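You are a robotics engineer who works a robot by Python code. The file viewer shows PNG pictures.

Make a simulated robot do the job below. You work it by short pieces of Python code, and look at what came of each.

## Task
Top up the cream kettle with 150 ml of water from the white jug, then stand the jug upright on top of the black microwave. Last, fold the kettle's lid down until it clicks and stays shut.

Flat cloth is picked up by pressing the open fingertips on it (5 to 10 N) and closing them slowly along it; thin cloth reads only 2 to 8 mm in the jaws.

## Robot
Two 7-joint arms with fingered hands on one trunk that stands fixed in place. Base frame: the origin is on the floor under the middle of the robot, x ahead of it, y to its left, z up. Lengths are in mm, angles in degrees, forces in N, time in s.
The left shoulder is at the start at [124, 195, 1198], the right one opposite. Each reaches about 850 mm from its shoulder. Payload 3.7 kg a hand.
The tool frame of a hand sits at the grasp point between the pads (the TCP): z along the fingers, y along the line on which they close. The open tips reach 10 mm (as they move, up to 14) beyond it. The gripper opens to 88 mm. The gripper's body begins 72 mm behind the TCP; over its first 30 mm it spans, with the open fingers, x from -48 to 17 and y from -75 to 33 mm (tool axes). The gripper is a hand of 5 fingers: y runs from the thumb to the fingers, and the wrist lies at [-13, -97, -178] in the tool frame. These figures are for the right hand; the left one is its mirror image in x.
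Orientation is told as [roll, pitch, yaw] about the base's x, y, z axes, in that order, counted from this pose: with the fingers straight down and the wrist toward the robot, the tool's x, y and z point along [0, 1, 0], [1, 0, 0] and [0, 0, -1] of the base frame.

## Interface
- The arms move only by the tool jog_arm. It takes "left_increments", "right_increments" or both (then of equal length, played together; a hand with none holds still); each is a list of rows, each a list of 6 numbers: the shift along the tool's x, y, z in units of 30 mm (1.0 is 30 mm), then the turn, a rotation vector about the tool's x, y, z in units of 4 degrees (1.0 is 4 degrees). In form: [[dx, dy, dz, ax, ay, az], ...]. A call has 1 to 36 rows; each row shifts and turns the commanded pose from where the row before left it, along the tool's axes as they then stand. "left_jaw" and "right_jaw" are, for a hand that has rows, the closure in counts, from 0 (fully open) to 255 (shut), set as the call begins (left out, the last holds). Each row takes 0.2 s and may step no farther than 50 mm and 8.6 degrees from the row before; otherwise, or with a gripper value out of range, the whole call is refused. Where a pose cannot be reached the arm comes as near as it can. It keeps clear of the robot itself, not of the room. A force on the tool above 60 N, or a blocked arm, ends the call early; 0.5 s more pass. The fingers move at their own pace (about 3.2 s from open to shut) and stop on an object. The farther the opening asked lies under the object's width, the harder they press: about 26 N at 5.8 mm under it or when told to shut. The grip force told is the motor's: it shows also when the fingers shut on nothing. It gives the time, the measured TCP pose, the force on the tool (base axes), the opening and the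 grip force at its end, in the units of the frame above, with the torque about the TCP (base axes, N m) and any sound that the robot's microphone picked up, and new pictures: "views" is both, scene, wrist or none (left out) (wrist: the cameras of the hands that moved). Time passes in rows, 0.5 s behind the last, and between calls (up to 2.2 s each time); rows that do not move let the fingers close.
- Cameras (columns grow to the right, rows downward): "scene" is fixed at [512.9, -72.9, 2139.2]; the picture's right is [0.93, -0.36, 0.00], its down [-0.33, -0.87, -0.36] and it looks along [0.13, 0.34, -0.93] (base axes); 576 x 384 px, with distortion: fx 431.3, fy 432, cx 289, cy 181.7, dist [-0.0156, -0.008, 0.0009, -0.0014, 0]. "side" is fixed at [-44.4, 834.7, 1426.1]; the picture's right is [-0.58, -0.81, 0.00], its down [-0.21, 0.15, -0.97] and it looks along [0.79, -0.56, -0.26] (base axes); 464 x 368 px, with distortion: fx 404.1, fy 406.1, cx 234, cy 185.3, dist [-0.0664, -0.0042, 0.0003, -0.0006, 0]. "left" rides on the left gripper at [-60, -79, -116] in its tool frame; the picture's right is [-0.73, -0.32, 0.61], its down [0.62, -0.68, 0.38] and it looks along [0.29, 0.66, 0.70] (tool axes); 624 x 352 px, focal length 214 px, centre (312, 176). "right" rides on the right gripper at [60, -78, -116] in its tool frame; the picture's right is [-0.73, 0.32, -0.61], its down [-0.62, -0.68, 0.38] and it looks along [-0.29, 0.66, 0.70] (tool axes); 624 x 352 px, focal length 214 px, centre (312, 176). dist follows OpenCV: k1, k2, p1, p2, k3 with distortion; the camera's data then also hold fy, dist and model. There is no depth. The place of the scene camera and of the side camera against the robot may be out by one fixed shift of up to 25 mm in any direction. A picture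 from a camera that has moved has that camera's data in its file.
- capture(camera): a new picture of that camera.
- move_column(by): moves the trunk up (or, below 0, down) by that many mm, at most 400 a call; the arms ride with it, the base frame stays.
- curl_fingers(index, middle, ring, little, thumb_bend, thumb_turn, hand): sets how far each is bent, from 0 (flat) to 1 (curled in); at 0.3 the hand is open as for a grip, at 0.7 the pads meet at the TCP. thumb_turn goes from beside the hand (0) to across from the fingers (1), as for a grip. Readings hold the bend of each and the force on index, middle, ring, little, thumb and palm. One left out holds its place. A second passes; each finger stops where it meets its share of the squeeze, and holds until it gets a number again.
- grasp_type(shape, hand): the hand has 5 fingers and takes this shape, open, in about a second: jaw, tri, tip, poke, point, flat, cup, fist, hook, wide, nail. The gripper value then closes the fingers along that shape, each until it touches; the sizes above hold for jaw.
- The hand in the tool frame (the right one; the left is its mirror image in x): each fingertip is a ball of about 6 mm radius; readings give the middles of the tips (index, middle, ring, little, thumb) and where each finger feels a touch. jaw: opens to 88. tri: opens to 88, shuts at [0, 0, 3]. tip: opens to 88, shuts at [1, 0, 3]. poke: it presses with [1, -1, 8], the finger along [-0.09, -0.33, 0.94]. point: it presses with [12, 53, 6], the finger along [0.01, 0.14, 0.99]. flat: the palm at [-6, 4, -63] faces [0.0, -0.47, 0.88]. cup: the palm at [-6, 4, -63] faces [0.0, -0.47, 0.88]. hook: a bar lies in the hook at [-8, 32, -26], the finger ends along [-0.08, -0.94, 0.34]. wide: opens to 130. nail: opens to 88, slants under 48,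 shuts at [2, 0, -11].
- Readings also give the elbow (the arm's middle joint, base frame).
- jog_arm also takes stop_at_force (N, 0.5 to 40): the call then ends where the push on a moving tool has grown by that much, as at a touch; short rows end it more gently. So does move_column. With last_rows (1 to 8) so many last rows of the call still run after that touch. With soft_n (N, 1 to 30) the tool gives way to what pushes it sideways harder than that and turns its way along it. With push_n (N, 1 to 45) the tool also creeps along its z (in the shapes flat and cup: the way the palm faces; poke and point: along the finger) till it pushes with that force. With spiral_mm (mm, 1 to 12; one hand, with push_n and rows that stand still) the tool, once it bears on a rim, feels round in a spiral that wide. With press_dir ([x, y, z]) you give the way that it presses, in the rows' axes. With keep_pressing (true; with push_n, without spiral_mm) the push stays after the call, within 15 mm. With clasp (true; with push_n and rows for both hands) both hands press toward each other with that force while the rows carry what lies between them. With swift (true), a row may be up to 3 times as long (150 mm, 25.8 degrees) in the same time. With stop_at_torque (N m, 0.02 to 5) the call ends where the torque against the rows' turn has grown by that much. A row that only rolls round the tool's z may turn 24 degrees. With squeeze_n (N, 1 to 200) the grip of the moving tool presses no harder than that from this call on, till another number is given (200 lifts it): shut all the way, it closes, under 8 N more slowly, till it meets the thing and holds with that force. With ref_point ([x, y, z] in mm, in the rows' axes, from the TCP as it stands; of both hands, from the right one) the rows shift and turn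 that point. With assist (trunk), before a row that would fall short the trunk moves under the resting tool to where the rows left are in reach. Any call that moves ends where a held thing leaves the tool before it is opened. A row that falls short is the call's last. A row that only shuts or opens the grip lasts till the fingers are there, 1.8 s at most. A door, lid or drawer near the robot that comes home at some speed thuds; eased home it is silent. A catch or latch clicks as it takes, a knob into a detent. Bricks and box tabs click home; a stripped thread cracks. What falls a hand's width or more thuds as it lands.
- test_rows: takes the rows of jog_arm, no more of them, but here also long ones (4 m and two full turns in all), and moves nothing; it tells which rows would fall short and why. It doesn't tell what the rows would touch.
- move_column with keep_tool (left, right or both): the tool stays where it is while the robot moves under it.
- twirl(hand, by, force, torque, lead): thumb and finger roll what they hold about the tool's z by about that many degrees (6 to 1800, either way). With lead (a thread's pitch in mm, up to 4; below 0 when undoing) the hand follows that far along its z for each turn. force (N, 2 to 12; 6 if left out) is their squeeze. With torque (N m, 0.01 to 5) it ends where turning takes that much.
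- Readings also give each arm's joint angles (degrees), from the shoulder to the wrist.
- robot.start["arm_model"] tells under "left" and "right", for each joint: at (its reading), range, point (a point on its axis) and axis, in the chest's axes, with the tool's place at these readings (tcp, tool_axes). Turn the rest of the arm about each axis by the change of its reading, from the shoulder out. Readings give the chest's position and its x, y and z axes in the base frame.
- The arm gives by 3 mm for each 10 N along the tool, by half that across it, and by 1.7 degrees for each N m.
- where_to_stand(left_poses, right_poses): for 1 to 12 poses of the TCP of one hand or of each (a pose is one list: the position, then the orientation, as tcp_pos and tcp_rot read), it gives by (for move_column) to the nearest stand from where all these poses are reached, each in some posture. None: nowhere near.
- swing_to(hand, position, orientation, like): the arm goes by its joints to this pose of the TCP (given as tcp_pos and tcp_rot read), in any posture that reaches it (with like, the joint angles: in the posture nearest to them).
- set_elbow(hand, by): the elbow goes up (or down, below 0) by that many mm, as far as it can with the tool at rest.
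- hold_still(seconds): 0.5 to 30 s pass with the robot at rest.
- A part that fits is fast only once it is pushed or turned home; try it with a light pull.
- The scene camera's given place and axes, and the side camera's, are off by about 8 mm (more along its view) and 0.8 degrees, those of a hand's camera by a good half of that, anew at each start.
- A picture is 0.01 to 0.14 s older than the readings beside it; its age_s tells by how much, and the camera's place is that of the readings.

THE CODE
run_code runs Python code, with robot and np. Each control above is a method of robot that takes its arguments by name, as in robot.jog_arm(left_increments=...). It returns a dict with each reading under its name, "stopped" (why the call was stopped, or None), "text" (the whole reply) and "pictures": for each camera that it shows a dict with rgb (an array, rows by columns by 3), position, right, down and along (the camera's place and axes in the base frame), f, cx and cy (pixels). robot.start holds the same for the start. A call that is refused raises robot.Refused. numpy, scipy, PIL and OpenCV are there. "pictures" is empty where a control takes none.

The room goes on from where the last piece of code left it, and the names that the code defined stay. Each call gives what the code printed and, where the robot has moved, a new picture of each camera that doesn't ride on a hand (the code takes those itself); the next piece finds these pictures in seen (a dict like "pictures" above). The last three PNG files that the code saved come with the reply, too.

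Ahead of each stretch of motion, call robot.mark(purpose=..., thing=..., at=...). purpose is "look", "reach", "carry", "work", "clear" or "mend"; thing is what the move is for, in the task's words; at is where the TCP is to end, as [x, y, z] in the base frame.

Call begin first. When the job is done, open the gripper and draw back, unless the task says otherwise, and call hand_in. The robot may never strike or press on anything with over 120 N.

Request:
begin()

```text
The code runs in /workdir/runs/start0.
time_s: 0.0
left_tcp_pos: [329.1, 424.9, 1421.6]
left_tcp_rot: [0.0, 0.0, 0.0]
left_force: [0.7, 0.0, -0.3]
left_wrist_torque: [-0.01, 0.0, -0.05]
left_gripper_width: 87.8
left_grip_force: 0.0
left_shape: jaw
left_bend: [0.3, 0.3, 0.3, 0.3, 0.3, 0.97]
left_finger forces: [0.0, 0.0, 0.0, 0.0, 0.0, 0.1]
left_fingertips: [[-4.7, 48.6, 2.0], [9.9, 49.7, 3.7], [23.1, 50.6, -0.1], [35.8, 48.7, -16.0], [-0.2, -49.9, 0.9]]
left_joint angles: [48.0, 117.3, 22.9, 94.0, 119.6, -105.0, 14.4]
left_elbow: [56.4, 483.6, 1350.1]
right_tcp_pos: [427.6, 66.6, 1407.4]
right_tcp_rot: [0.1, 0.0, 0.1]
right_force: [-0.6, 0.3, -0.8]
right_wrist_torque: [-0.01, 0.02, 0.02]
right_gripper_width: 87.7
right_grip_force: 0.1
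right_shape: jaw
right_bend: [0.3, 0.3, 0.3, 0.3, 0.3, 0.97]
right_finger forces: [0.1, 0.0, 0.1, 0.0, 0.0, 0.1]
right_fingertips: [[4.7, 49.6, 1.7], [-9.4, 50.3, 3.0], [-22.8, 49.6, 1.0], [-36.0, 47.7, -15.4], [-0.1, -50.2, 1.2]]
right_joint angles: [155.4, 10.7, -75.6, 87.4, -76.3, 107.1, -99.5]
right_elbow: [325.6, -225.9, 1458.1]
trunk travel left (down, up): [-218.0, 197.0]
chest position: [103.0, 1.1, 1203.5]
chest axes: [[0.9688, 0.0, -0.248], [0.0, 1.0, 0.0], [0.248, 0.0, 0.9688]]
at 0 s; pictures: scene, side
```

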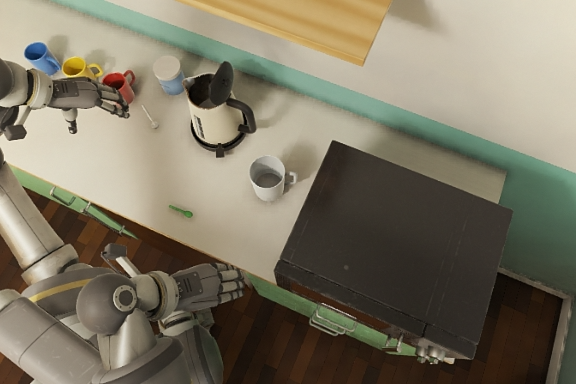

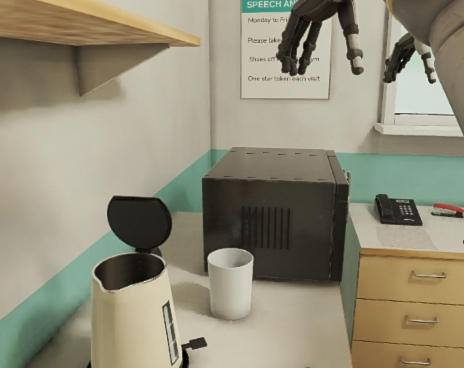

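```python
import cv2, json
from PIL import Image
print(robot.start.keys())
print(robot.start['arm_model'])
P={}
for c in ['scene','side','left','right']:
    r=robot.capture(camera=c)
    p=r['pictures'][c]; P[c]=p
    print(c,{k:v for k,v in p.items() if k!='rgb'})
def save(p,name,box=None,s=3):
    im=p['rgb'] if isinstance(p,dict) else p
    if box: im=im[box[1]:box[3],box[0]:box[2]]
    im=cv2.resize(np.asarray(im,dtype=np.uint8),None,fx=s,fy=s,interpolation=cv2.INTER_CUBIC)
    Image.fromarray(im).save(name)
save(P['scene'],'a.png',s=2.5)
save(P['side'],'b.png',s=3)
save(np.vstack([P['left']['rgb'],P['right']['rgb']]),'c.png',s=2)
```

```text
dict_keys(['stopped', 'text', 'time_s', 'left_tcp_pos', 'left_tcp_rot', 'left_force', 'left_wrist_torque', 'left_gripper_width', 'left_grip_force', 'left_shape', 'left_bend', 'left_finger forces', 'left_fingertips', 'left_joint angles', 'left_elbow', 'right_tcp_pos', 'right_tcp_rot', 'right_force', 'right_wrist_torque', 'right_gripper_width', 'right_grip_force', 'right_shape', 'right_bend', 'right_finger forces', 'right_fingertips', 'right_joint angles', 'right_elbow', 'trunk travel left (down, up)', 'chest position', 'chest axes', 'pictures', 'arm_model'])
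{'left': {'at': [47.99, 117.29, 22.9, 93.99, 119.58, -104.98, 14.37], 'range': [[-66.0, 170.0], [-23.0, 147.0], [-147.0, 147.0], [2.0, 144.0], [-164.0, 164.0], [-115.0, 115.0], [-172.0, 172.0]], 'point': [[20.0, 125.0, 0.0], [20.0, 195.0, 0.0], [-14.0, 283.7, 30.6], [-82.6, 485.4, 129.6], [-54.5, 488.1, 228.4], [25.4, 438.0, 414.8], [68.4, 438.0, 380.5]], 'axis': [[0.0, -1.0, 0.0], [0.6692, 0.0, 0.7431], [0.3407, -0.8887, -0.3068], [0.8687, 0.4224, -0.2588], [-0.3824, 0.2398, -0.8923], [-0.155, -0.9687, -0.1939], [-0.7811, 0.0, 0.6244]], 'slides': [False, False, False, False, False, False, False], 'tcp': [163.4, 425.4, 266.6], 'tool_axes': [[0.0, 1.0, 0.0], [0.9688, 0.0, 0.248], [0.248, 0.0, -0.9688]]}, 'right': {'at': [155.37, 10.74, -75.62, 87.42, -76.33, 107.13, -99.47], 'range': [[-66.0, 170.0], [-23.0, 147.0], [-147.0, 147.0], [2.0, 144.0], [-164.0, 164.0], [-115.0, 115.0], [-172.0, 172.0]], 'point': [[20.0, -125.0, 0.0], [20.0, -195.0, 0.0], [60.9, -213.6, 89.2], [151.7, -228.5, 305.3], [151.2, -142.7, 361.9], [123.7, 54.1, 426.2], [166.6, 54.2, 391.8]], 'axis': [[0.0, -1.0, 0.0], [0.9091, 0.0, -0.4167], [0.4094, -0.1864, 0.8931], [-0.8999, -0.244, 0.3616], [-0.1319, 0.9423, 0.3076], [-0.6166, 0.1649, -0.7698], [0.7806, 0.0007, -0.6251]], 'slides': [False, False, False, False, False, False, False], 'tcp': [261.5, 66.9, 277.8], 'tool_axes': [[-0.0003, 1.0, 0.0007], [0.969, 0.0001, 0.2472], [0.2472, 0.0008, -0.969]]}}
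scene {'position': array([ 512.9,  -72.9, 2139.2]), 'right': array([ 0.9337, -0.3582,  0.    ]), 'down': array([-0.3335, -0.8694, -0.3644]), 'along': array([ 0.1305,  0.3403, -0.9312]), 'f': 431.3, 'cx': 289.0, 'cy': 181.7, 'fy': 432.0, 'dist': array([-0.0156, -0.008 ,  0.0009, -0.0014,  0.    ]), 'model': 'radial', 'age_s': 0.04}
side {'position': array([ -44.4,  834.7, 1426.1]), 'right': array([-0.5817, -0.8134,  0.    ]), 'down': array([-0.2082,  0.1489, -0.9667]), 'along': array([ 0.7863, -0.5623, -0.256 ]), 'f': 404.1, 'cx': 234.0, 'cy': 185.3, 'fy': 406.1, 'dist': array([-0.0664, -0.0042,  0.0003, -0.0006,  0.    ]), 'model': 'radial', 'age_s': 0.037}
left {'position': array([ 249.9,  364.9, 1538.4]), 'right': array([-0.3241, -0.7256, -0.607 ]), 'down': array([-0.6802,  0.6247, -0.3835]), 'along': array([ 0.6575,  0.2887, -0.696 ]), 'f': 213.8, 'cx': 312.0, 'cy': 176.0, 'age_s': 0.028}
right {'position': array([ 349.3,  127.1, 1523.1]), 'right': array([ 0.3232, -0.7259,  0.6072]), 'down': array([-0.6814, -0.6237, -0.383 ]), 'along': array([ 0.6567, -0.2899, -0.6962]), 'f': 213.8, 'cx': 312.0, 'cy': 176.0, 'age_s': 0.047}
at 0 s; pictures: a.png, b.png, c.png
```

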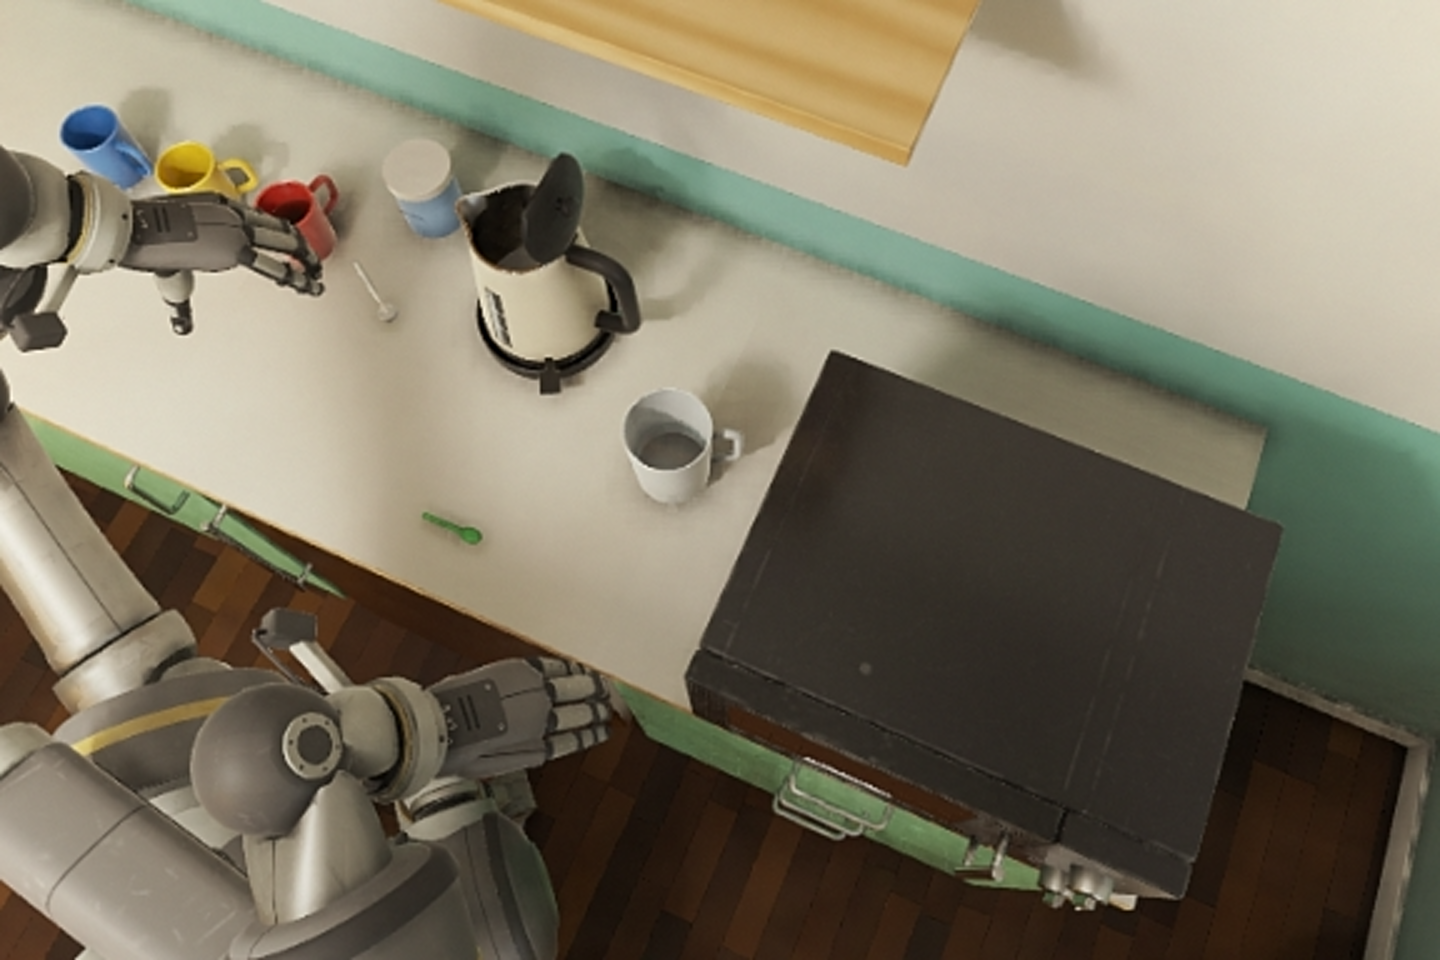

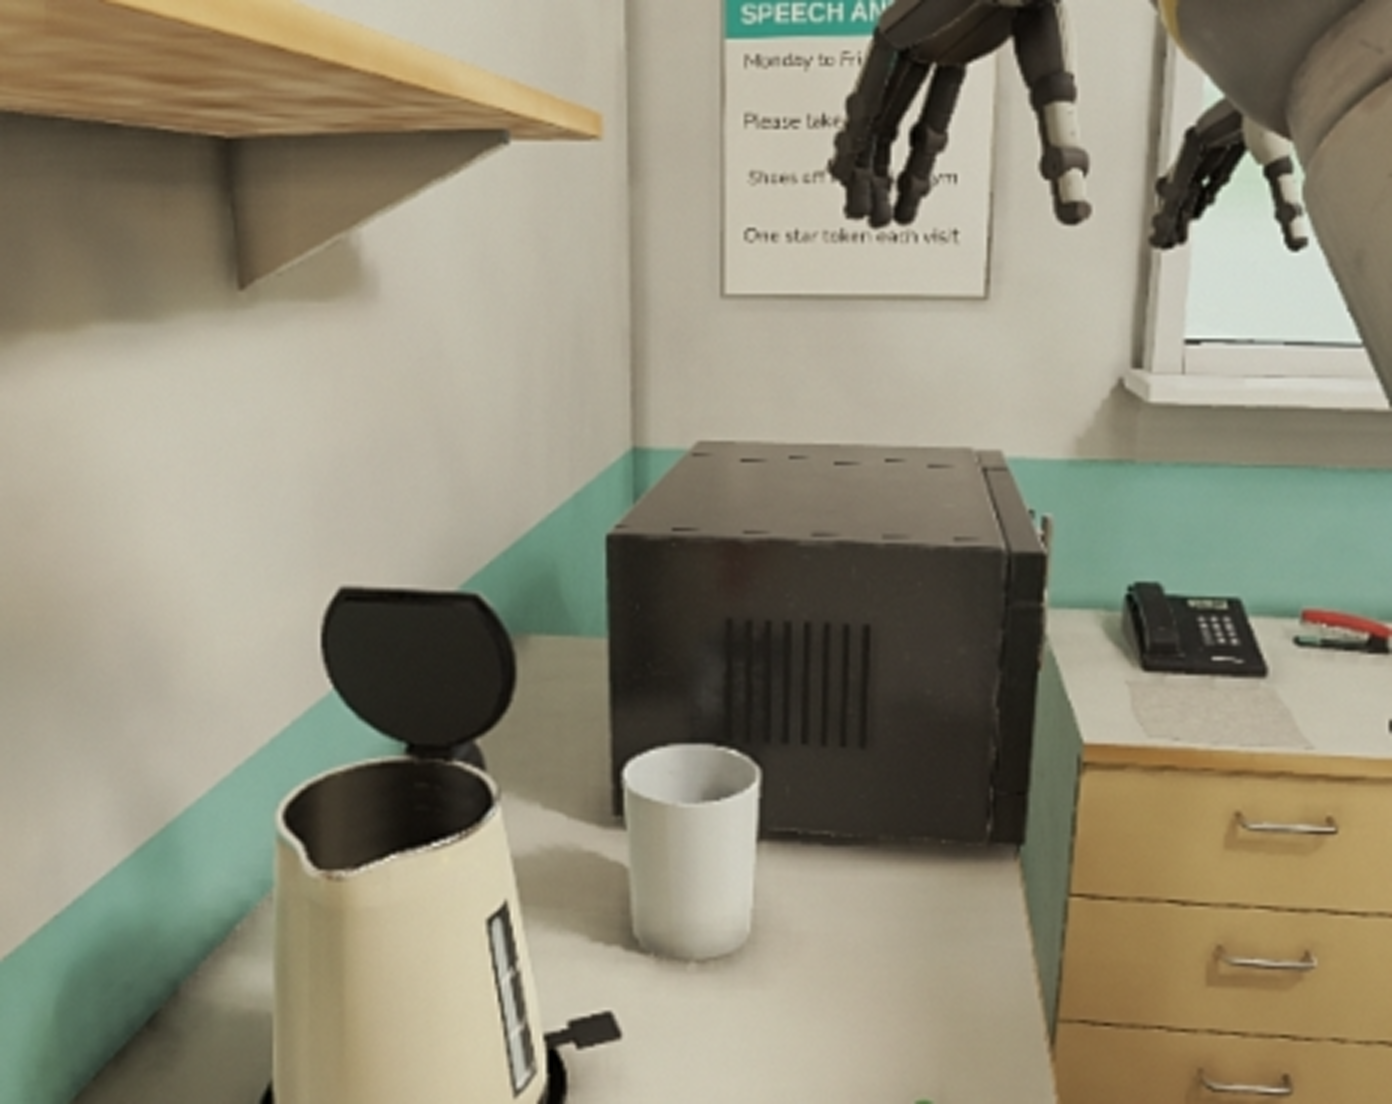

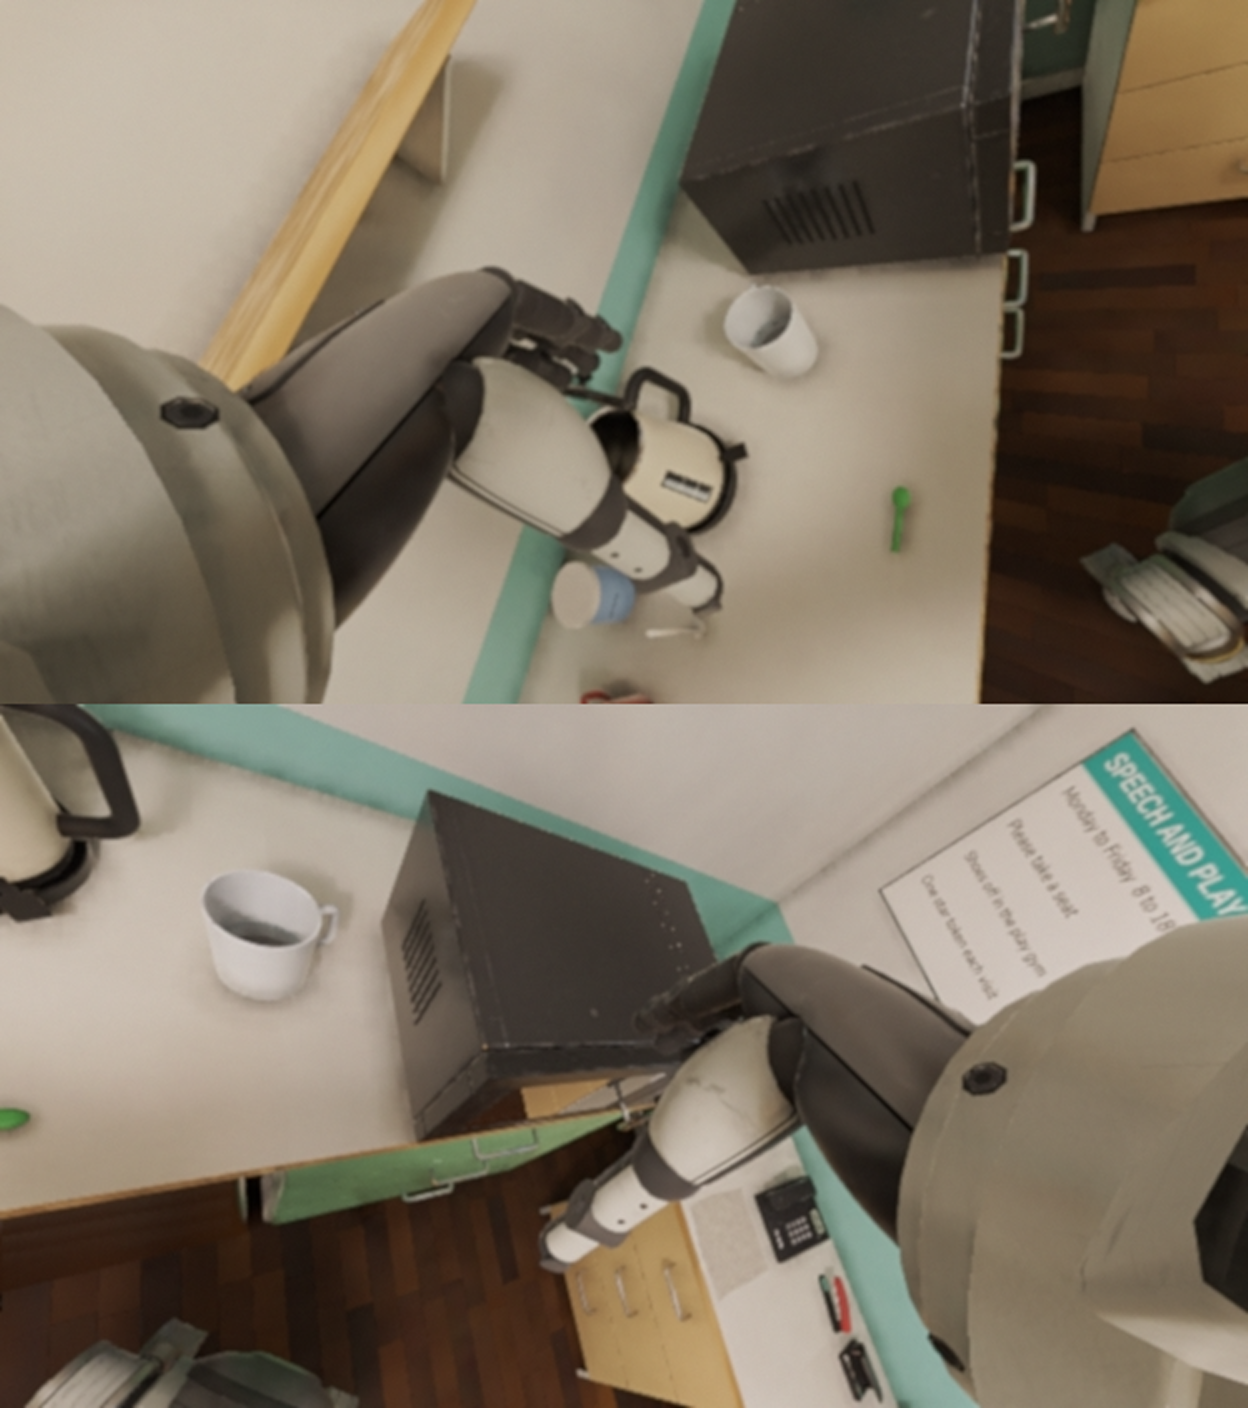

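```python
from scipy.spatial.transform import Rotation as Rot
from scipy.optimize import least_squares
def cap(c,n=6):
    ims=[]
    for i in range(n):
        p=robot.capture(camera=c)['pictures'][c]; ims.append(np.asarray(p['rgb'],float))
    p=dict(p); p['rgb']=np.clip(np.mean(ims,0),0,255).astype(np.uint8); return p
def Rc(p):
    M=np.array([p['right'],p['down'],p['along']],float)
    u,s,v=np.linalg.svd(M); return u@v
def Kc(p): return np.array([[p['f'],0,p['cx']],[0,p.get('fy',p['f']),p['cy']],[0,0,1.]])
def Dc(p): return np.array(p.get('dist',np.zeros(5)),float)
def proj(p,X):
    X=np.atleast_2d(np.array(X,float)); Y=(X-p['position'])@Rc(p).T
    uv,_=cv2.projectPoints(Y,np.zeros(3),np.zeros(3),Kc(p),Dc(p)); return uv[:,0,:]
def ray(p,uv):
    n=cv2.undistortPoints(np.array([[uv]],float),Kc(p),Dc(p))[0,0]
    d=Rc(p).T@np.array([n[0],n[1],1]); return d/np.linalg.norm(d)
def onz(p,uv,z):
    d=ray(p,uv); o=np.array(p['position']); return o+d*(z-o[2])/d[2]
def tri(obs):
    A=np.zeros((3,3));b=np.zeros(3)
    for p,uv in obs:
        d=ray(p,uv);M=np.eye(3)-np.outer(d,d);A+=M;b+=M@p['position']
    X=np.linalg.solve(A,b)
    return X,[np.round(proj(p,X)[0]-uv,1) for p,uv in obs]
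def zoom(p,box,s=8,step=10,pts=None,gain=None):
    im=p['rgb'][box[1]:box[3],box[0]:box[2]]
    if gain: im=(255*(im/255.)**gain).astype(np.uint8)
    im=cv2.resize(im,None,fx=s,fy=s,interpolation=cv2.INTER_CUBIC).copy()
    if step:
      for u in range((box[0]//step+1)*step,box[2],step):
        x=int((u-box[0]+.5)*s); cv2.line(im,(x,0),(x,8),(255,0,0),1); cv2.putText(im,str(u),(x-12,20),0,0.4,(255,0,0),1)
        for v in range((box[1]//step+1)*step,box[3],step):
            y=int((v-box[1]+.5)*s); cv2.circle(im,(x,y),1,(255,0,0),-1)
      for v in range((box[1]//step+1)*step,box[3],step):
        y=int((v-box[1]+.5)*s); cv2.putText(im,str(v),(0,y+4),0,0.4,(255,0,0),1)
    if pts is not None:
        for u,v in pts:
            if abs(u)<5000 and abs(v)<5000: cv2.circle(im,(int((u-box[0]+.5)*s),int((v-box[1]+.5)*s)),2,(0,255,0),-1)
    return im
def out(im,name): Image.fromarray(im).save(name)
for c in P: P[c]=cap(c)
out(zoom(P['scene'],(165,50,345,225),7),'a.png')
out(zoom(P['side'],(80,170,280,368),6),'b.png')
out(zoom(P['right'],(0,0,260,230),5),'c.png')
```

```text
at 0 s; pictures: a.png, b.png, c.png
```

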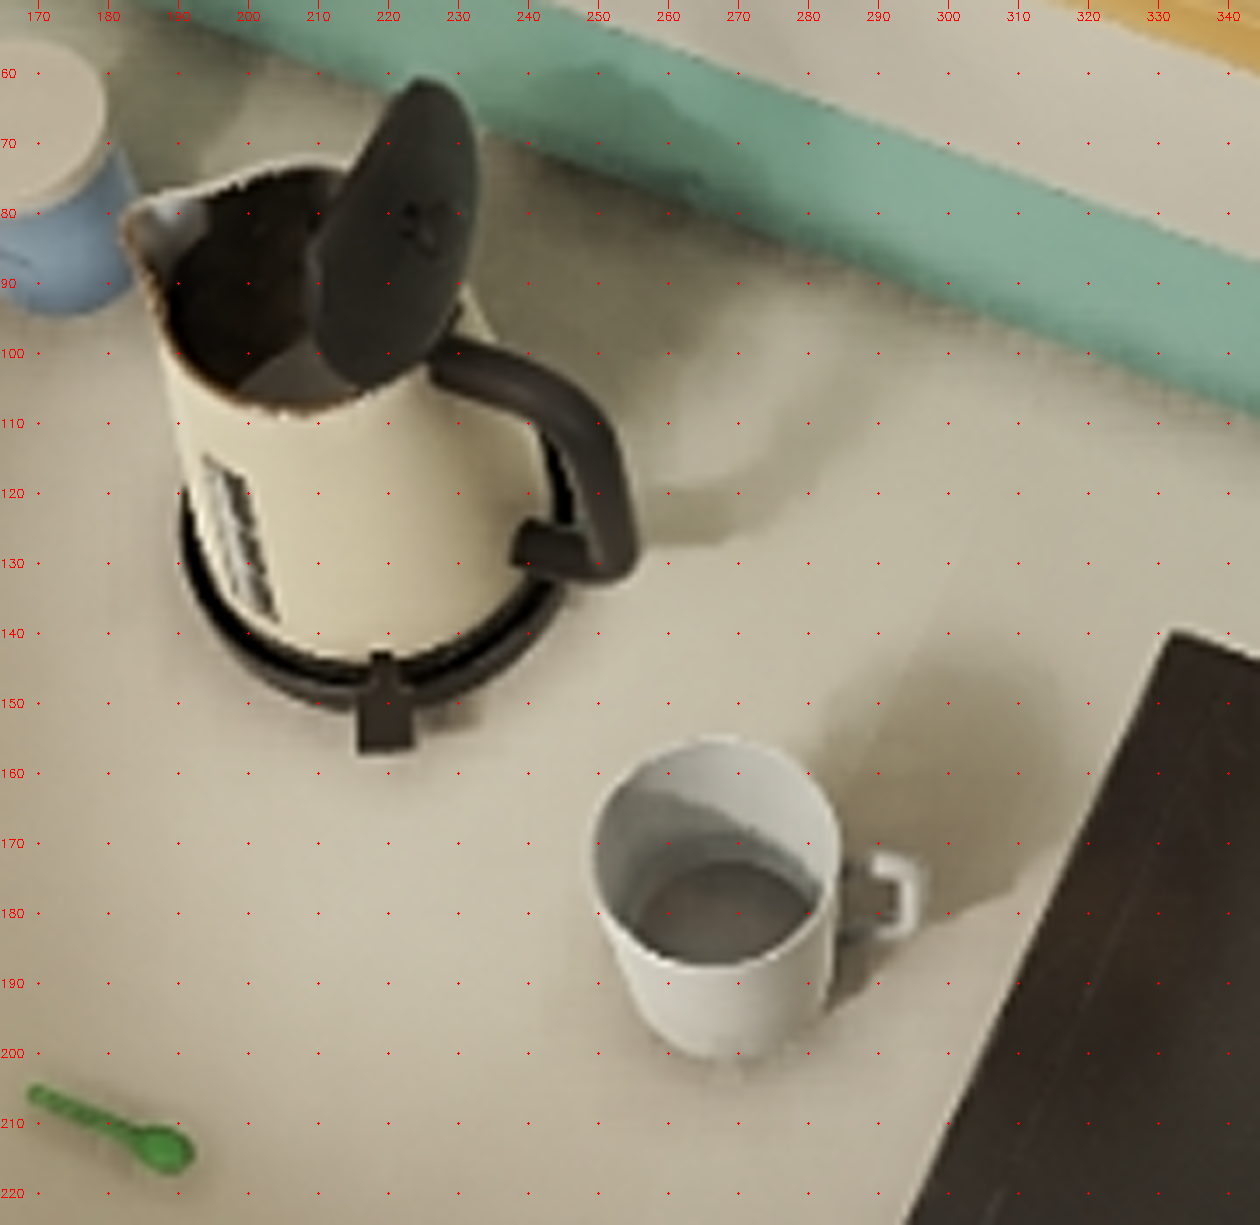

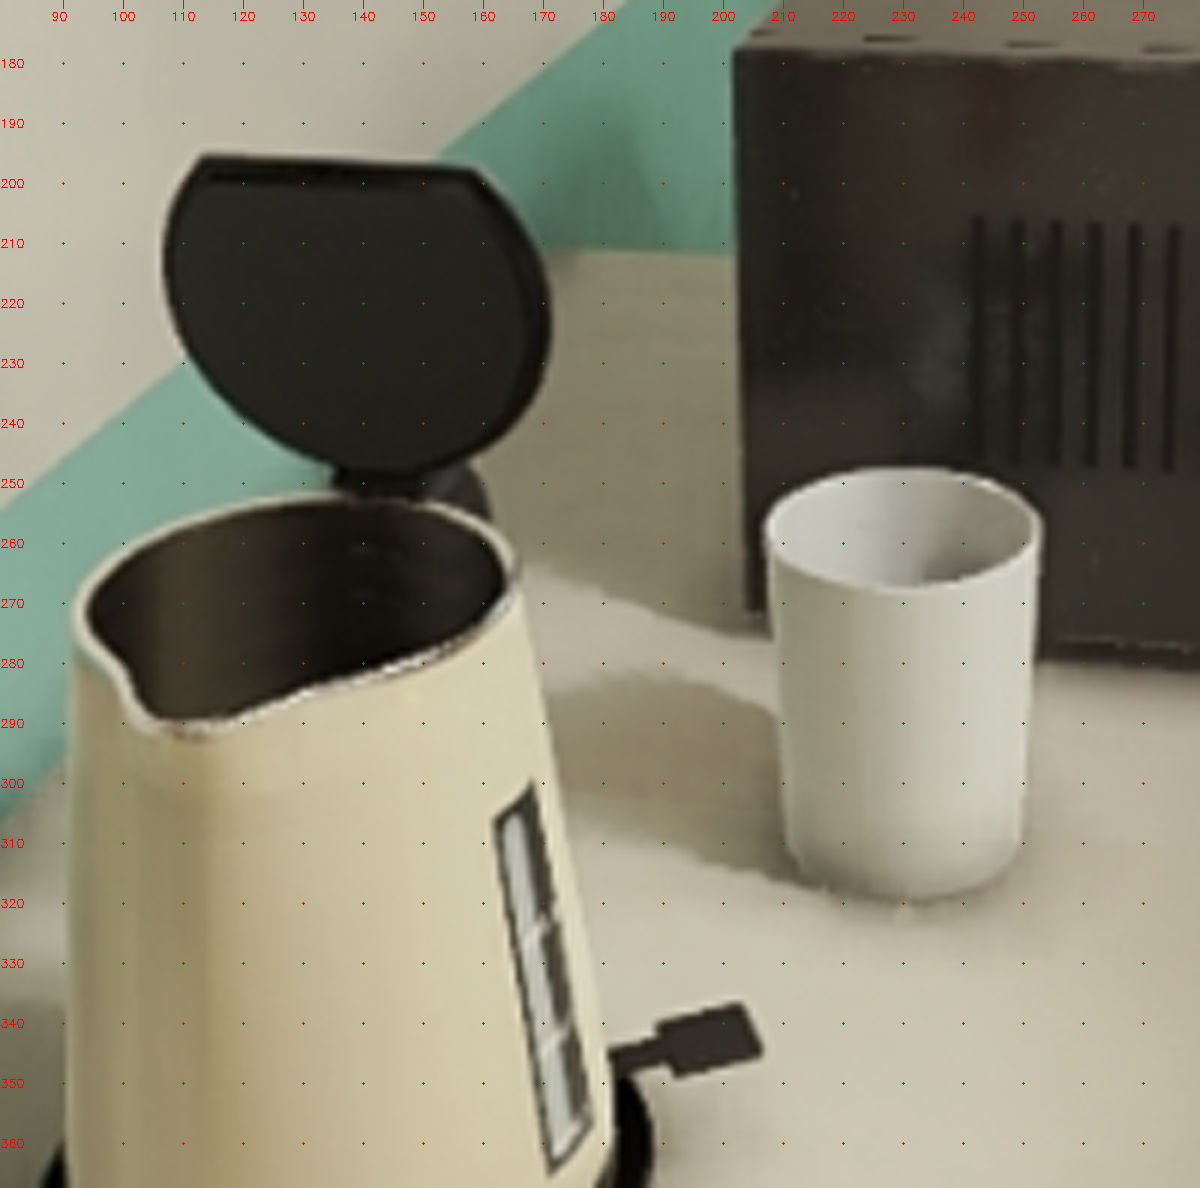

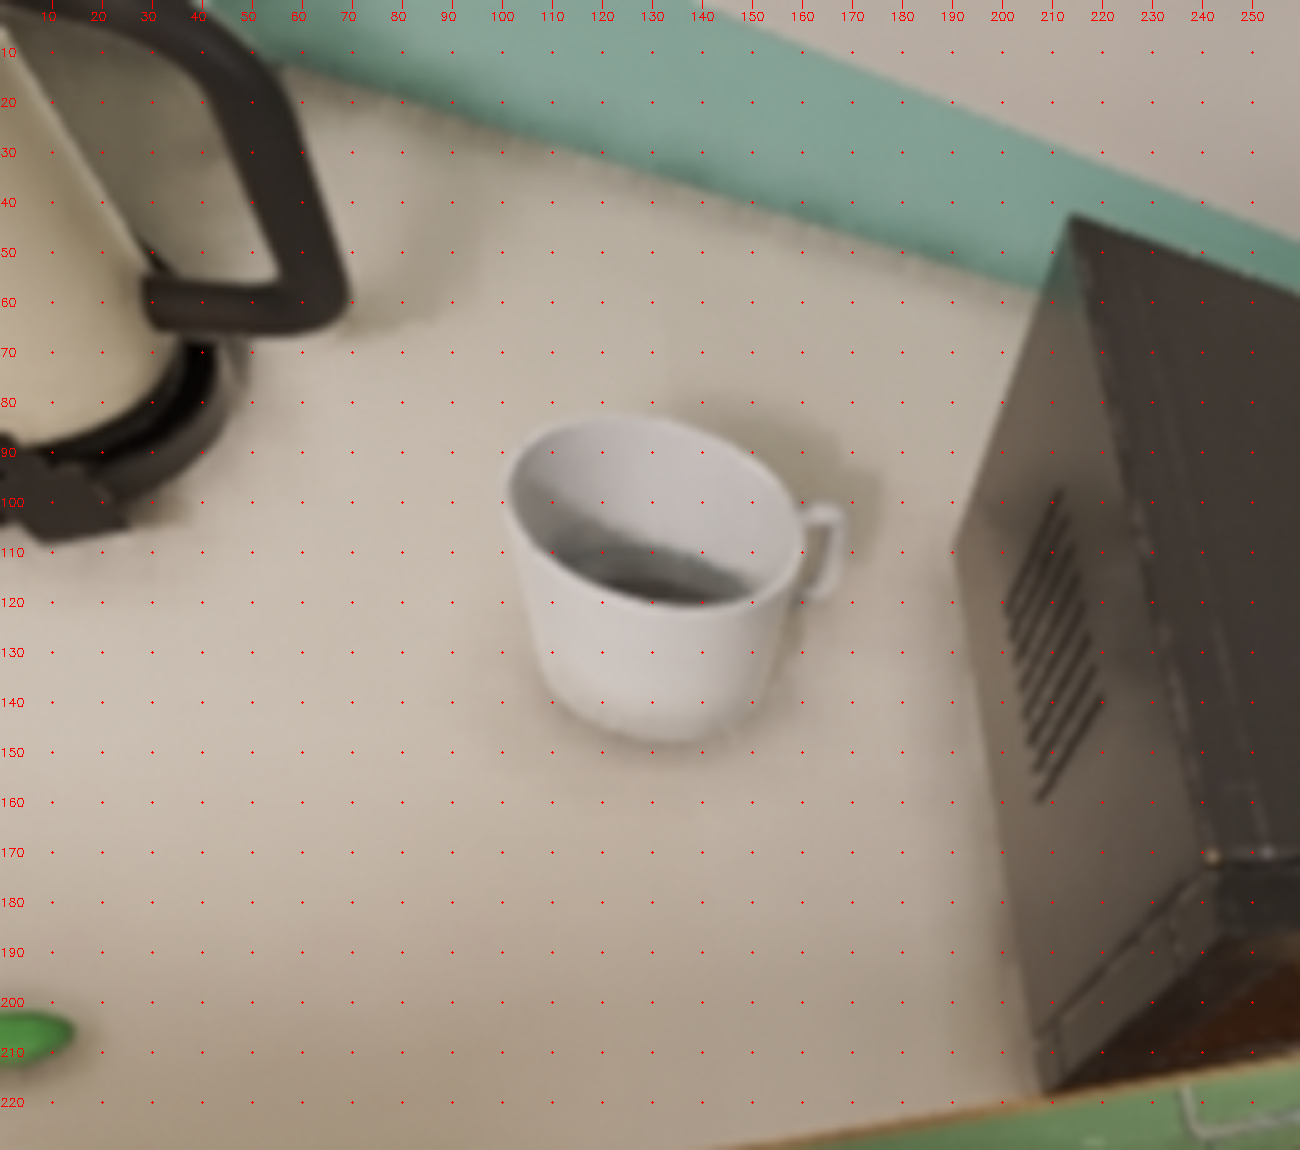

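```python
out(zoom(P['left'],(270,30,530,290),5),'a.png')
out(zoom(P['side'],(190,0,464,290),4),'b.png')
out(np.vstack([zoom(P['scene'],(30,60,190,150),7),zoom(P['scene'],(160,240,320,330),7)]),'c.png')
```

```text
at 0 s; pictures: a.png, b.png, c.png
```

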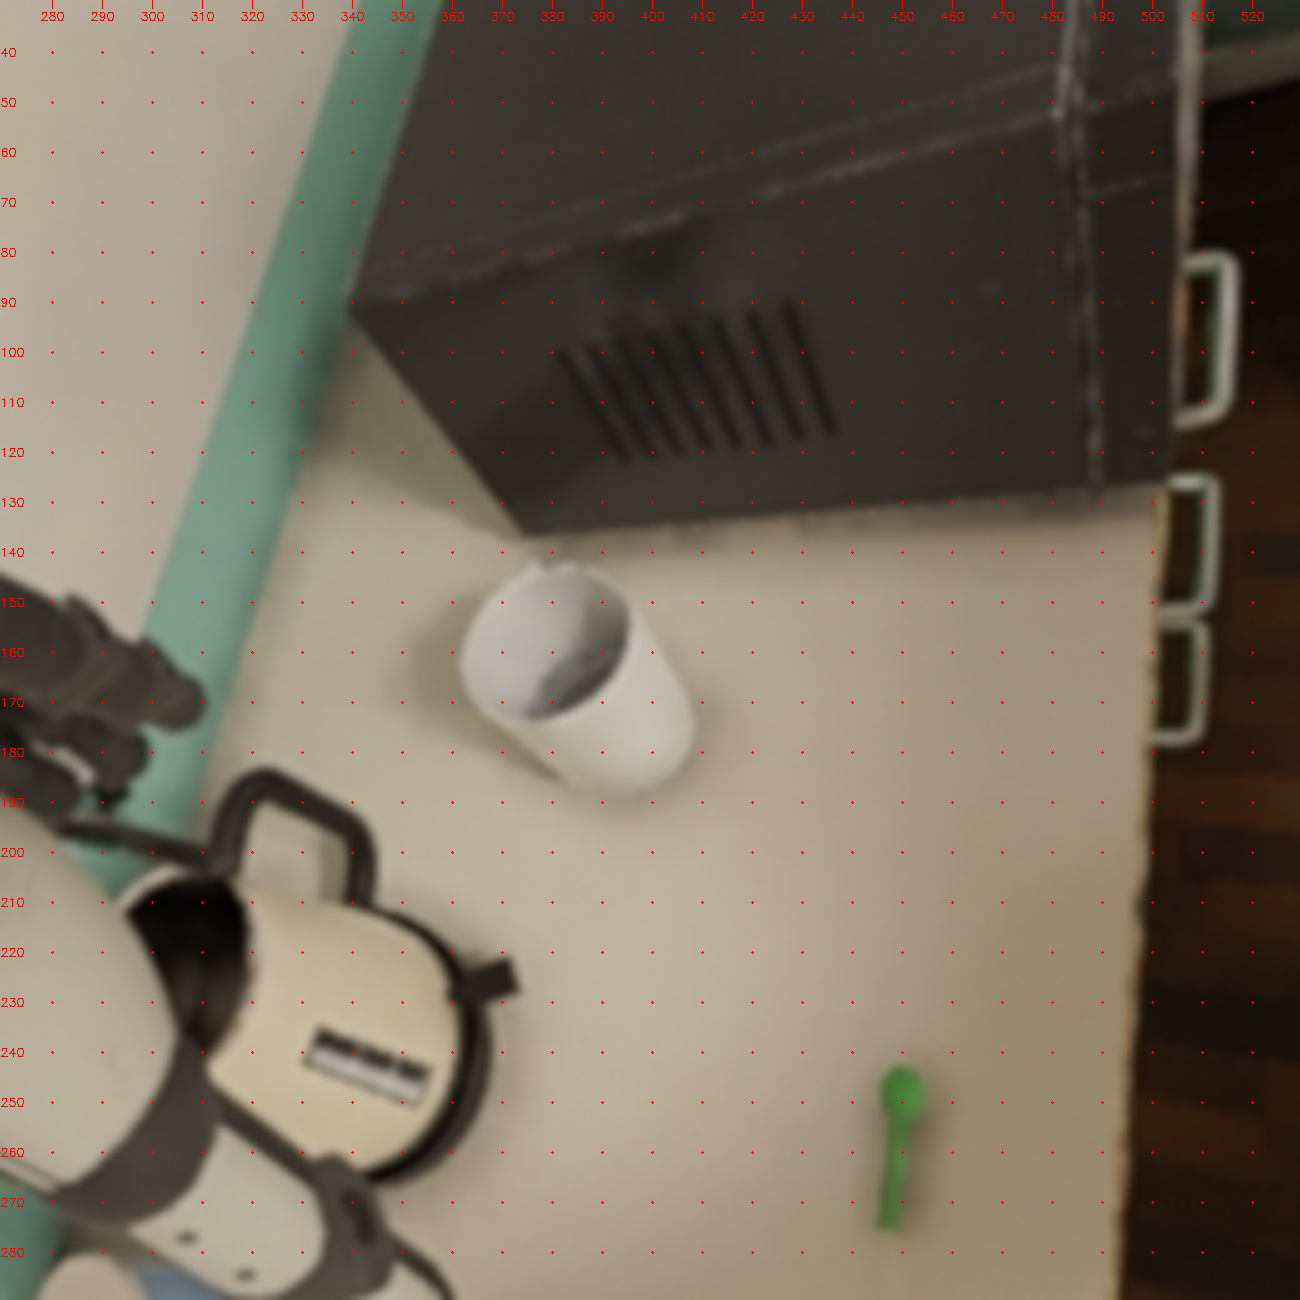

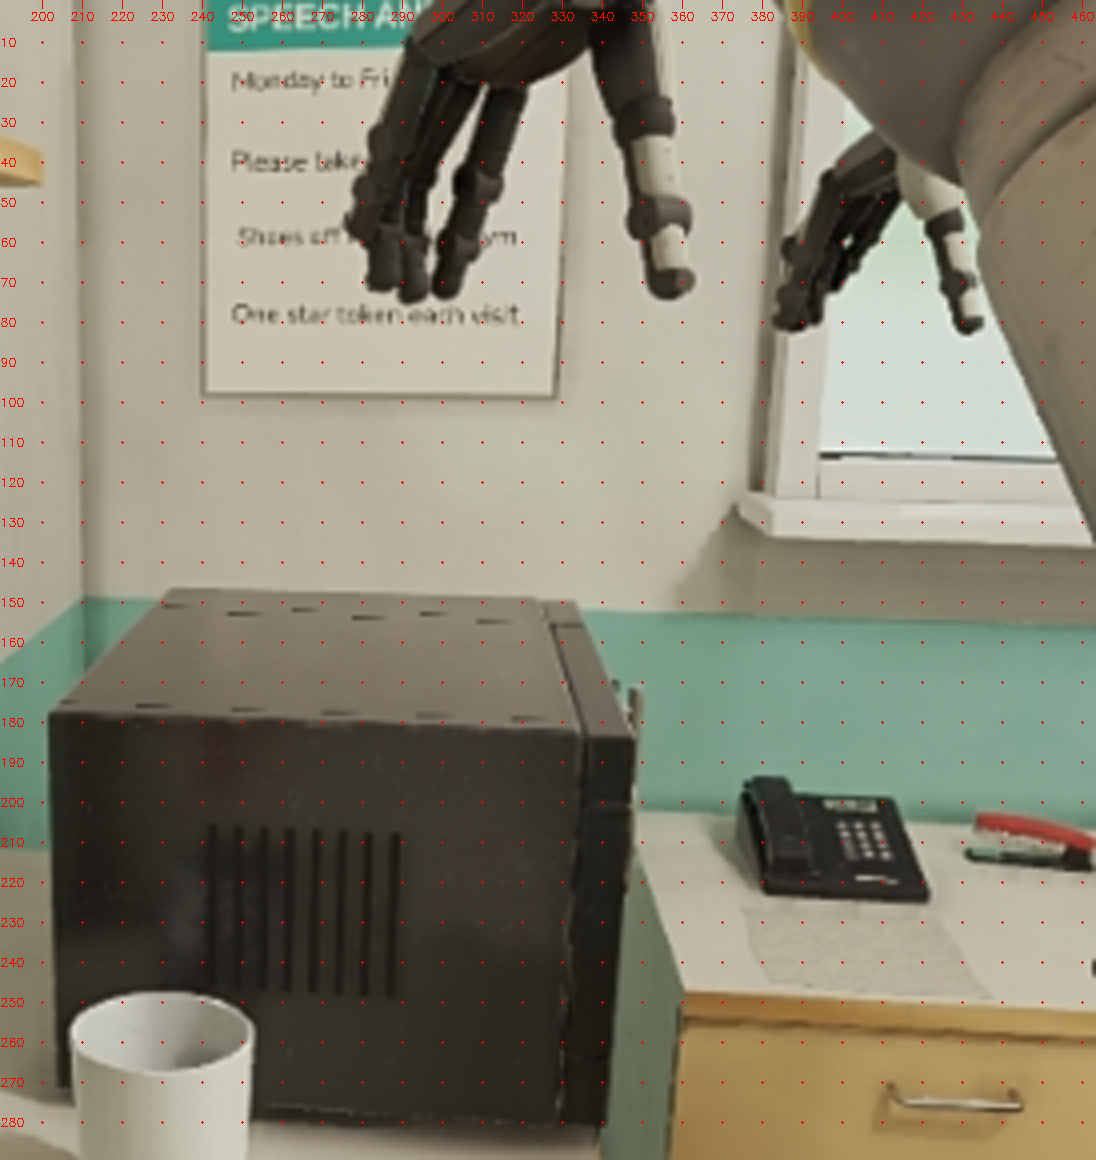

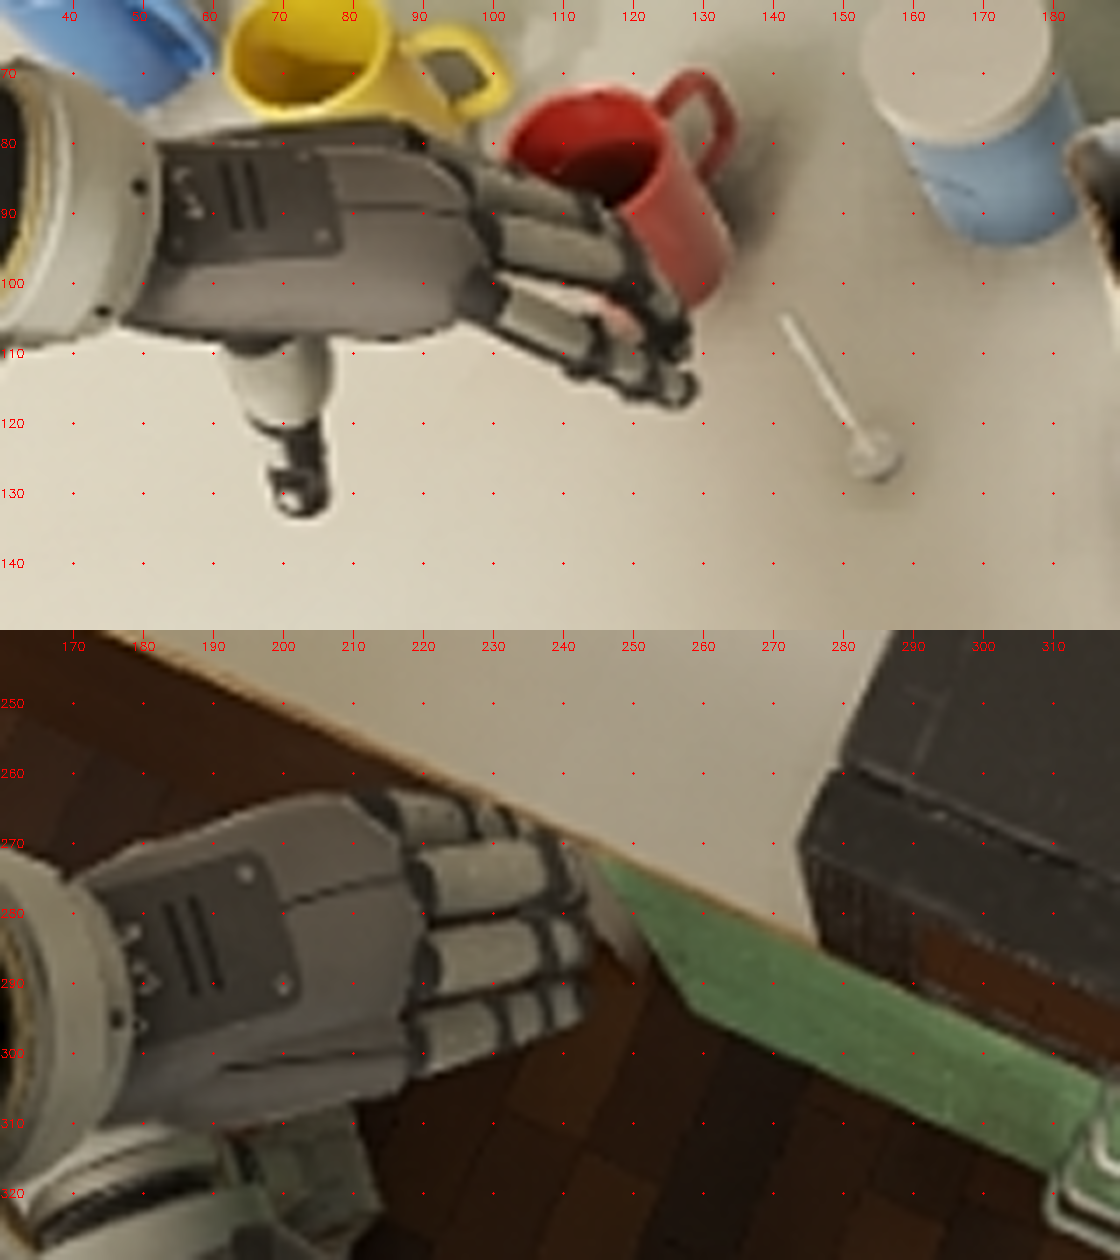

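```python
R0=np.array([[0,1,0],[1,0,0],[0,0,-1.]]).T
def Rof(rpy): return Rot.from_euler('xyz',rpy,degrees=True).as_matrix()@R0
def rpyof(R): return Rot.from_matrix(R@R0.T).as_euler('xyz',degrees=True)
S=robot.start
def tips(r,h): return np.array(r[h+'_tcp_pos'])+np.array(r[h+'_fingertips'])@Rof(r[h+'_tcp_rot']).T
tl,tr=tips(S,'left'),tips(S,'right')
known=[(tl[4],{'side':(356.5,69.5),'scene':(72.5,129.5)}),(tl[0],{'side':(301,70.3),'scene':(126,115)}),(tl[1],{'side':(292.5,71.5)}),(tl[2],{'side':(285,68.5)}),(tr[4],{'side':(431.3,80)})]
pts={'A':dict(scene=(332,139.7),side=(201.7,177.7),left=(338.7,91.3),right=(213.7,42.3)),
'B':dict(scene=(279.3,258.5),side=(333.5,182),left=(481.5,53.5),right=(242,169.5)),
'C':dict(scene=(512.9,210.1),side=(231.7,146.5),right=(343,89)),
'D':dict(side=(203.5,271.3),left=(374.5,137),right=(190.3,109)),
's1':dict(scene=(215.7,157),side=(206.5,345),left=(373.7,227.7),right=(9,108.5)),
's2':dict(scene=(223.5,156.3),side=(203.3,336.7),left=(371.5,221),right=(25.7,105)),
'spoon':dict(scene=(188,213.7),left=(450,248.3),right=(3,207)),
'v1':dict(side=(242.5,205.5),left=(382,99.5),right=(211.7,97.5)),
'v2':dict(side=(288.3,207.5),left=(427.3,90.3),right=(220,139)),
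'v3':dict(side=(287,248.7),left=(436.3,116.3),right=(207,160))}
cams=['scene','side','left','right']
def adj(p,d):
    q=dict(p); M=Rot.from_rotvec(np.radians(d[3:])).as_matrix()
    q['position']=p['position']+d[:3]
    for k in ['right','down','along']: q[k]=M@p[k]
    return q
X0=[tri([(P[c],np.array(uv)) for c,uv in o.items()]) for o in pts.values()]
for k,x in zip(pts,X0): print(k,x[0].round(),x[1])
rim={'scene':[(249,171),(284.7,171),(267,154.6),(266,188.4),(254,160),(279.3,159.3),(254.5,183.8),(279.8,183)],
'side':[(207,257.3),(253.3,258),(230,247.2),(230,268.2),(215,249.8),(245,250),(215,265.7),(245,265.8)],
'left':[(361.5,162),(383,142.3),(396,154),(376,174),(367,149.5),(390,167.5)],
'right':[(100.8,97),(124,82.3),(160,107),(138,121.7),(110,112.3),(150,91.5),(108,85.7),(155,117)]}
def circres(p,uvs,c,r):
    th=np.linspace(0,2*np.pi,721)
    C=proj(p,np.c_[c[0]+r*np.cos(th),c[1]+r*np.sin(th),np.full_like(th,c[2])])
    res=[]
    for uv in uvs:
        i=np.argmin(((C[:-1]-uv)**2).sum(1)); t=C[i+1]-C[i]; t/=np.linalg.norm(t); d=uv-C[i]
        res.append(t[0]*d[1]-t[1]*d[0])
    return res
def f(x):
    sh=x[24:27]
    Q={c:adj(P[c],x[6*i:6*i+6]) for i,c in enumerate(cams)}
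    r=[]
    for i,c in enumerate(cams):
        d=x[6*i:6*i+6]
        if i<2: r+=list((d[:3]-sh)/7)+list(d[3:]/0.5)
        else: r+=list(d[:3]/3)+list(d[3:]/0.3)
    r+=list(sh/12)
    for X,o in known:
        for c,uv in o.items(): r+=list((proj(Q[c],X)[0]-uv)/1.0)
    for j,o in enumerate(pts.values()):
        for c,uv in o.items(): r+=list((proj(Q[c],x[31+3*j:34+3*j])[0]-uv)/0.7)
    for c in rim: r+=list(np.array(circres(Q[c],np.array(rim[c]),x[27:30],x[30]))/0.5)
    return np.array(r)
c0=tri([(P['scene'],(267,171.5)),(P['side'],(230,257.5))])[0]
x0=np.r_[np.zeros(27),c0,45,np.concatenate([x[0] for x in X0])]
s=least_squares(f,x0,diff_step=None,x_scale=1.0)
x=s.x; print(s.cost, len(s.fun)); print(x[:24].reshape(4,6).round(2),x[24:27].round(1)); print('rim',x[27:31].round(1))
print(np.sqrt(np.diag(np.linalg.inv(s.jac.T@s.jac)))[27:31])
for j,k in enumerate(pts): print(k,x[31+3*j:34+3*j].round(1))
ADJ={c:x[6*i:6*i+6] for i,c in enumerate(cams)}
Q={c:adj(P[c],ADJ[c]) for c in cams}
```

```text
A [ 784.  336. 1181.] [array([-0. ,  2.8]), array([1.3, 3.7]), array([-3.3, -3.4]), array([-2.9, -2.7])]
B [ 560.  116. 1185.] [array([-1., -1.]), array([0.4, 3.3]), array([-2.5, -8.3]), array([-3.1,  2.7])]
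C [1105.   21. 1186.] [array([-1. ,  1.2]), array([0.5, 2.2]), array([ 1.7, -2.7])]
D [785. 335. 931.] [array([1.7, 2.5]), array([-1.8, -2.8]), array([-2.2,  0.2])]
s1 [503. 506. 953.] [array([1.6, 2.3]), array([-0.2,  0.9]), array([-2.2, -2.9]), array([-11.5,  -0. ])]
s2 [524. 500. 955.] [array([1. , 2.2]), array([-0.2,  1.5]), array([-2.2, -3.5]), array([-10.4,  -0.1])]
spoon [372. 383. 909.] [array([1.7, 1.4]), array([-3.4, -2.9]), array([-11.3,   4.1])]
v1 [ 708.  265. 1118.] [array([1.8, 3. ]), array([-2.3, -3.9]), array([-2.8, -0.1])]
v2 [ 629.  189. 1121.] [array([1.2, 2.4]), array([-2.4, -4.9]), array([-3.5,  1. ])]
v3 [ 630.  189. 1015.] [array([0.7, 1.7]), array([-2. , -3.9]), array([-3.1,  1.5])]
28.212053273895865 139
[[  6.36   4.74 -10.81  -0.45   0.31  -0.18]
 [  6.17  -0.32  -9.68   0.67   0.4   -0.19]
 [  2.29   0.38   1.6   -0.14  -0.19   0.29]
 [-10.11  -2.22   2.13   0.08   0.28   0.22]] [ 5.4  1.9 -8.8]
rim [ 622.   373.  1030.6   49.4]
[2.74532512 2.0118932  3.39944169 0.38678582]
A [ 788.7  337.5 1168. ]
B [ 565.2  112.8 1168.2]
C [1112.9   17.8 1165.1]
D [790.6 338.5 914.3]
s1 [503.9 509.1 937.9]
s2 [525.2 502.8 940.1]
spoon [369.5 381.3 902.5]
v1 [ 715.6  267.  1102.3]
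v2 [ 636.8  188.  1102.7]
v3 [636.7 188.2 995.5]
at 0 s; pictures: none, as the robot has not moved
```

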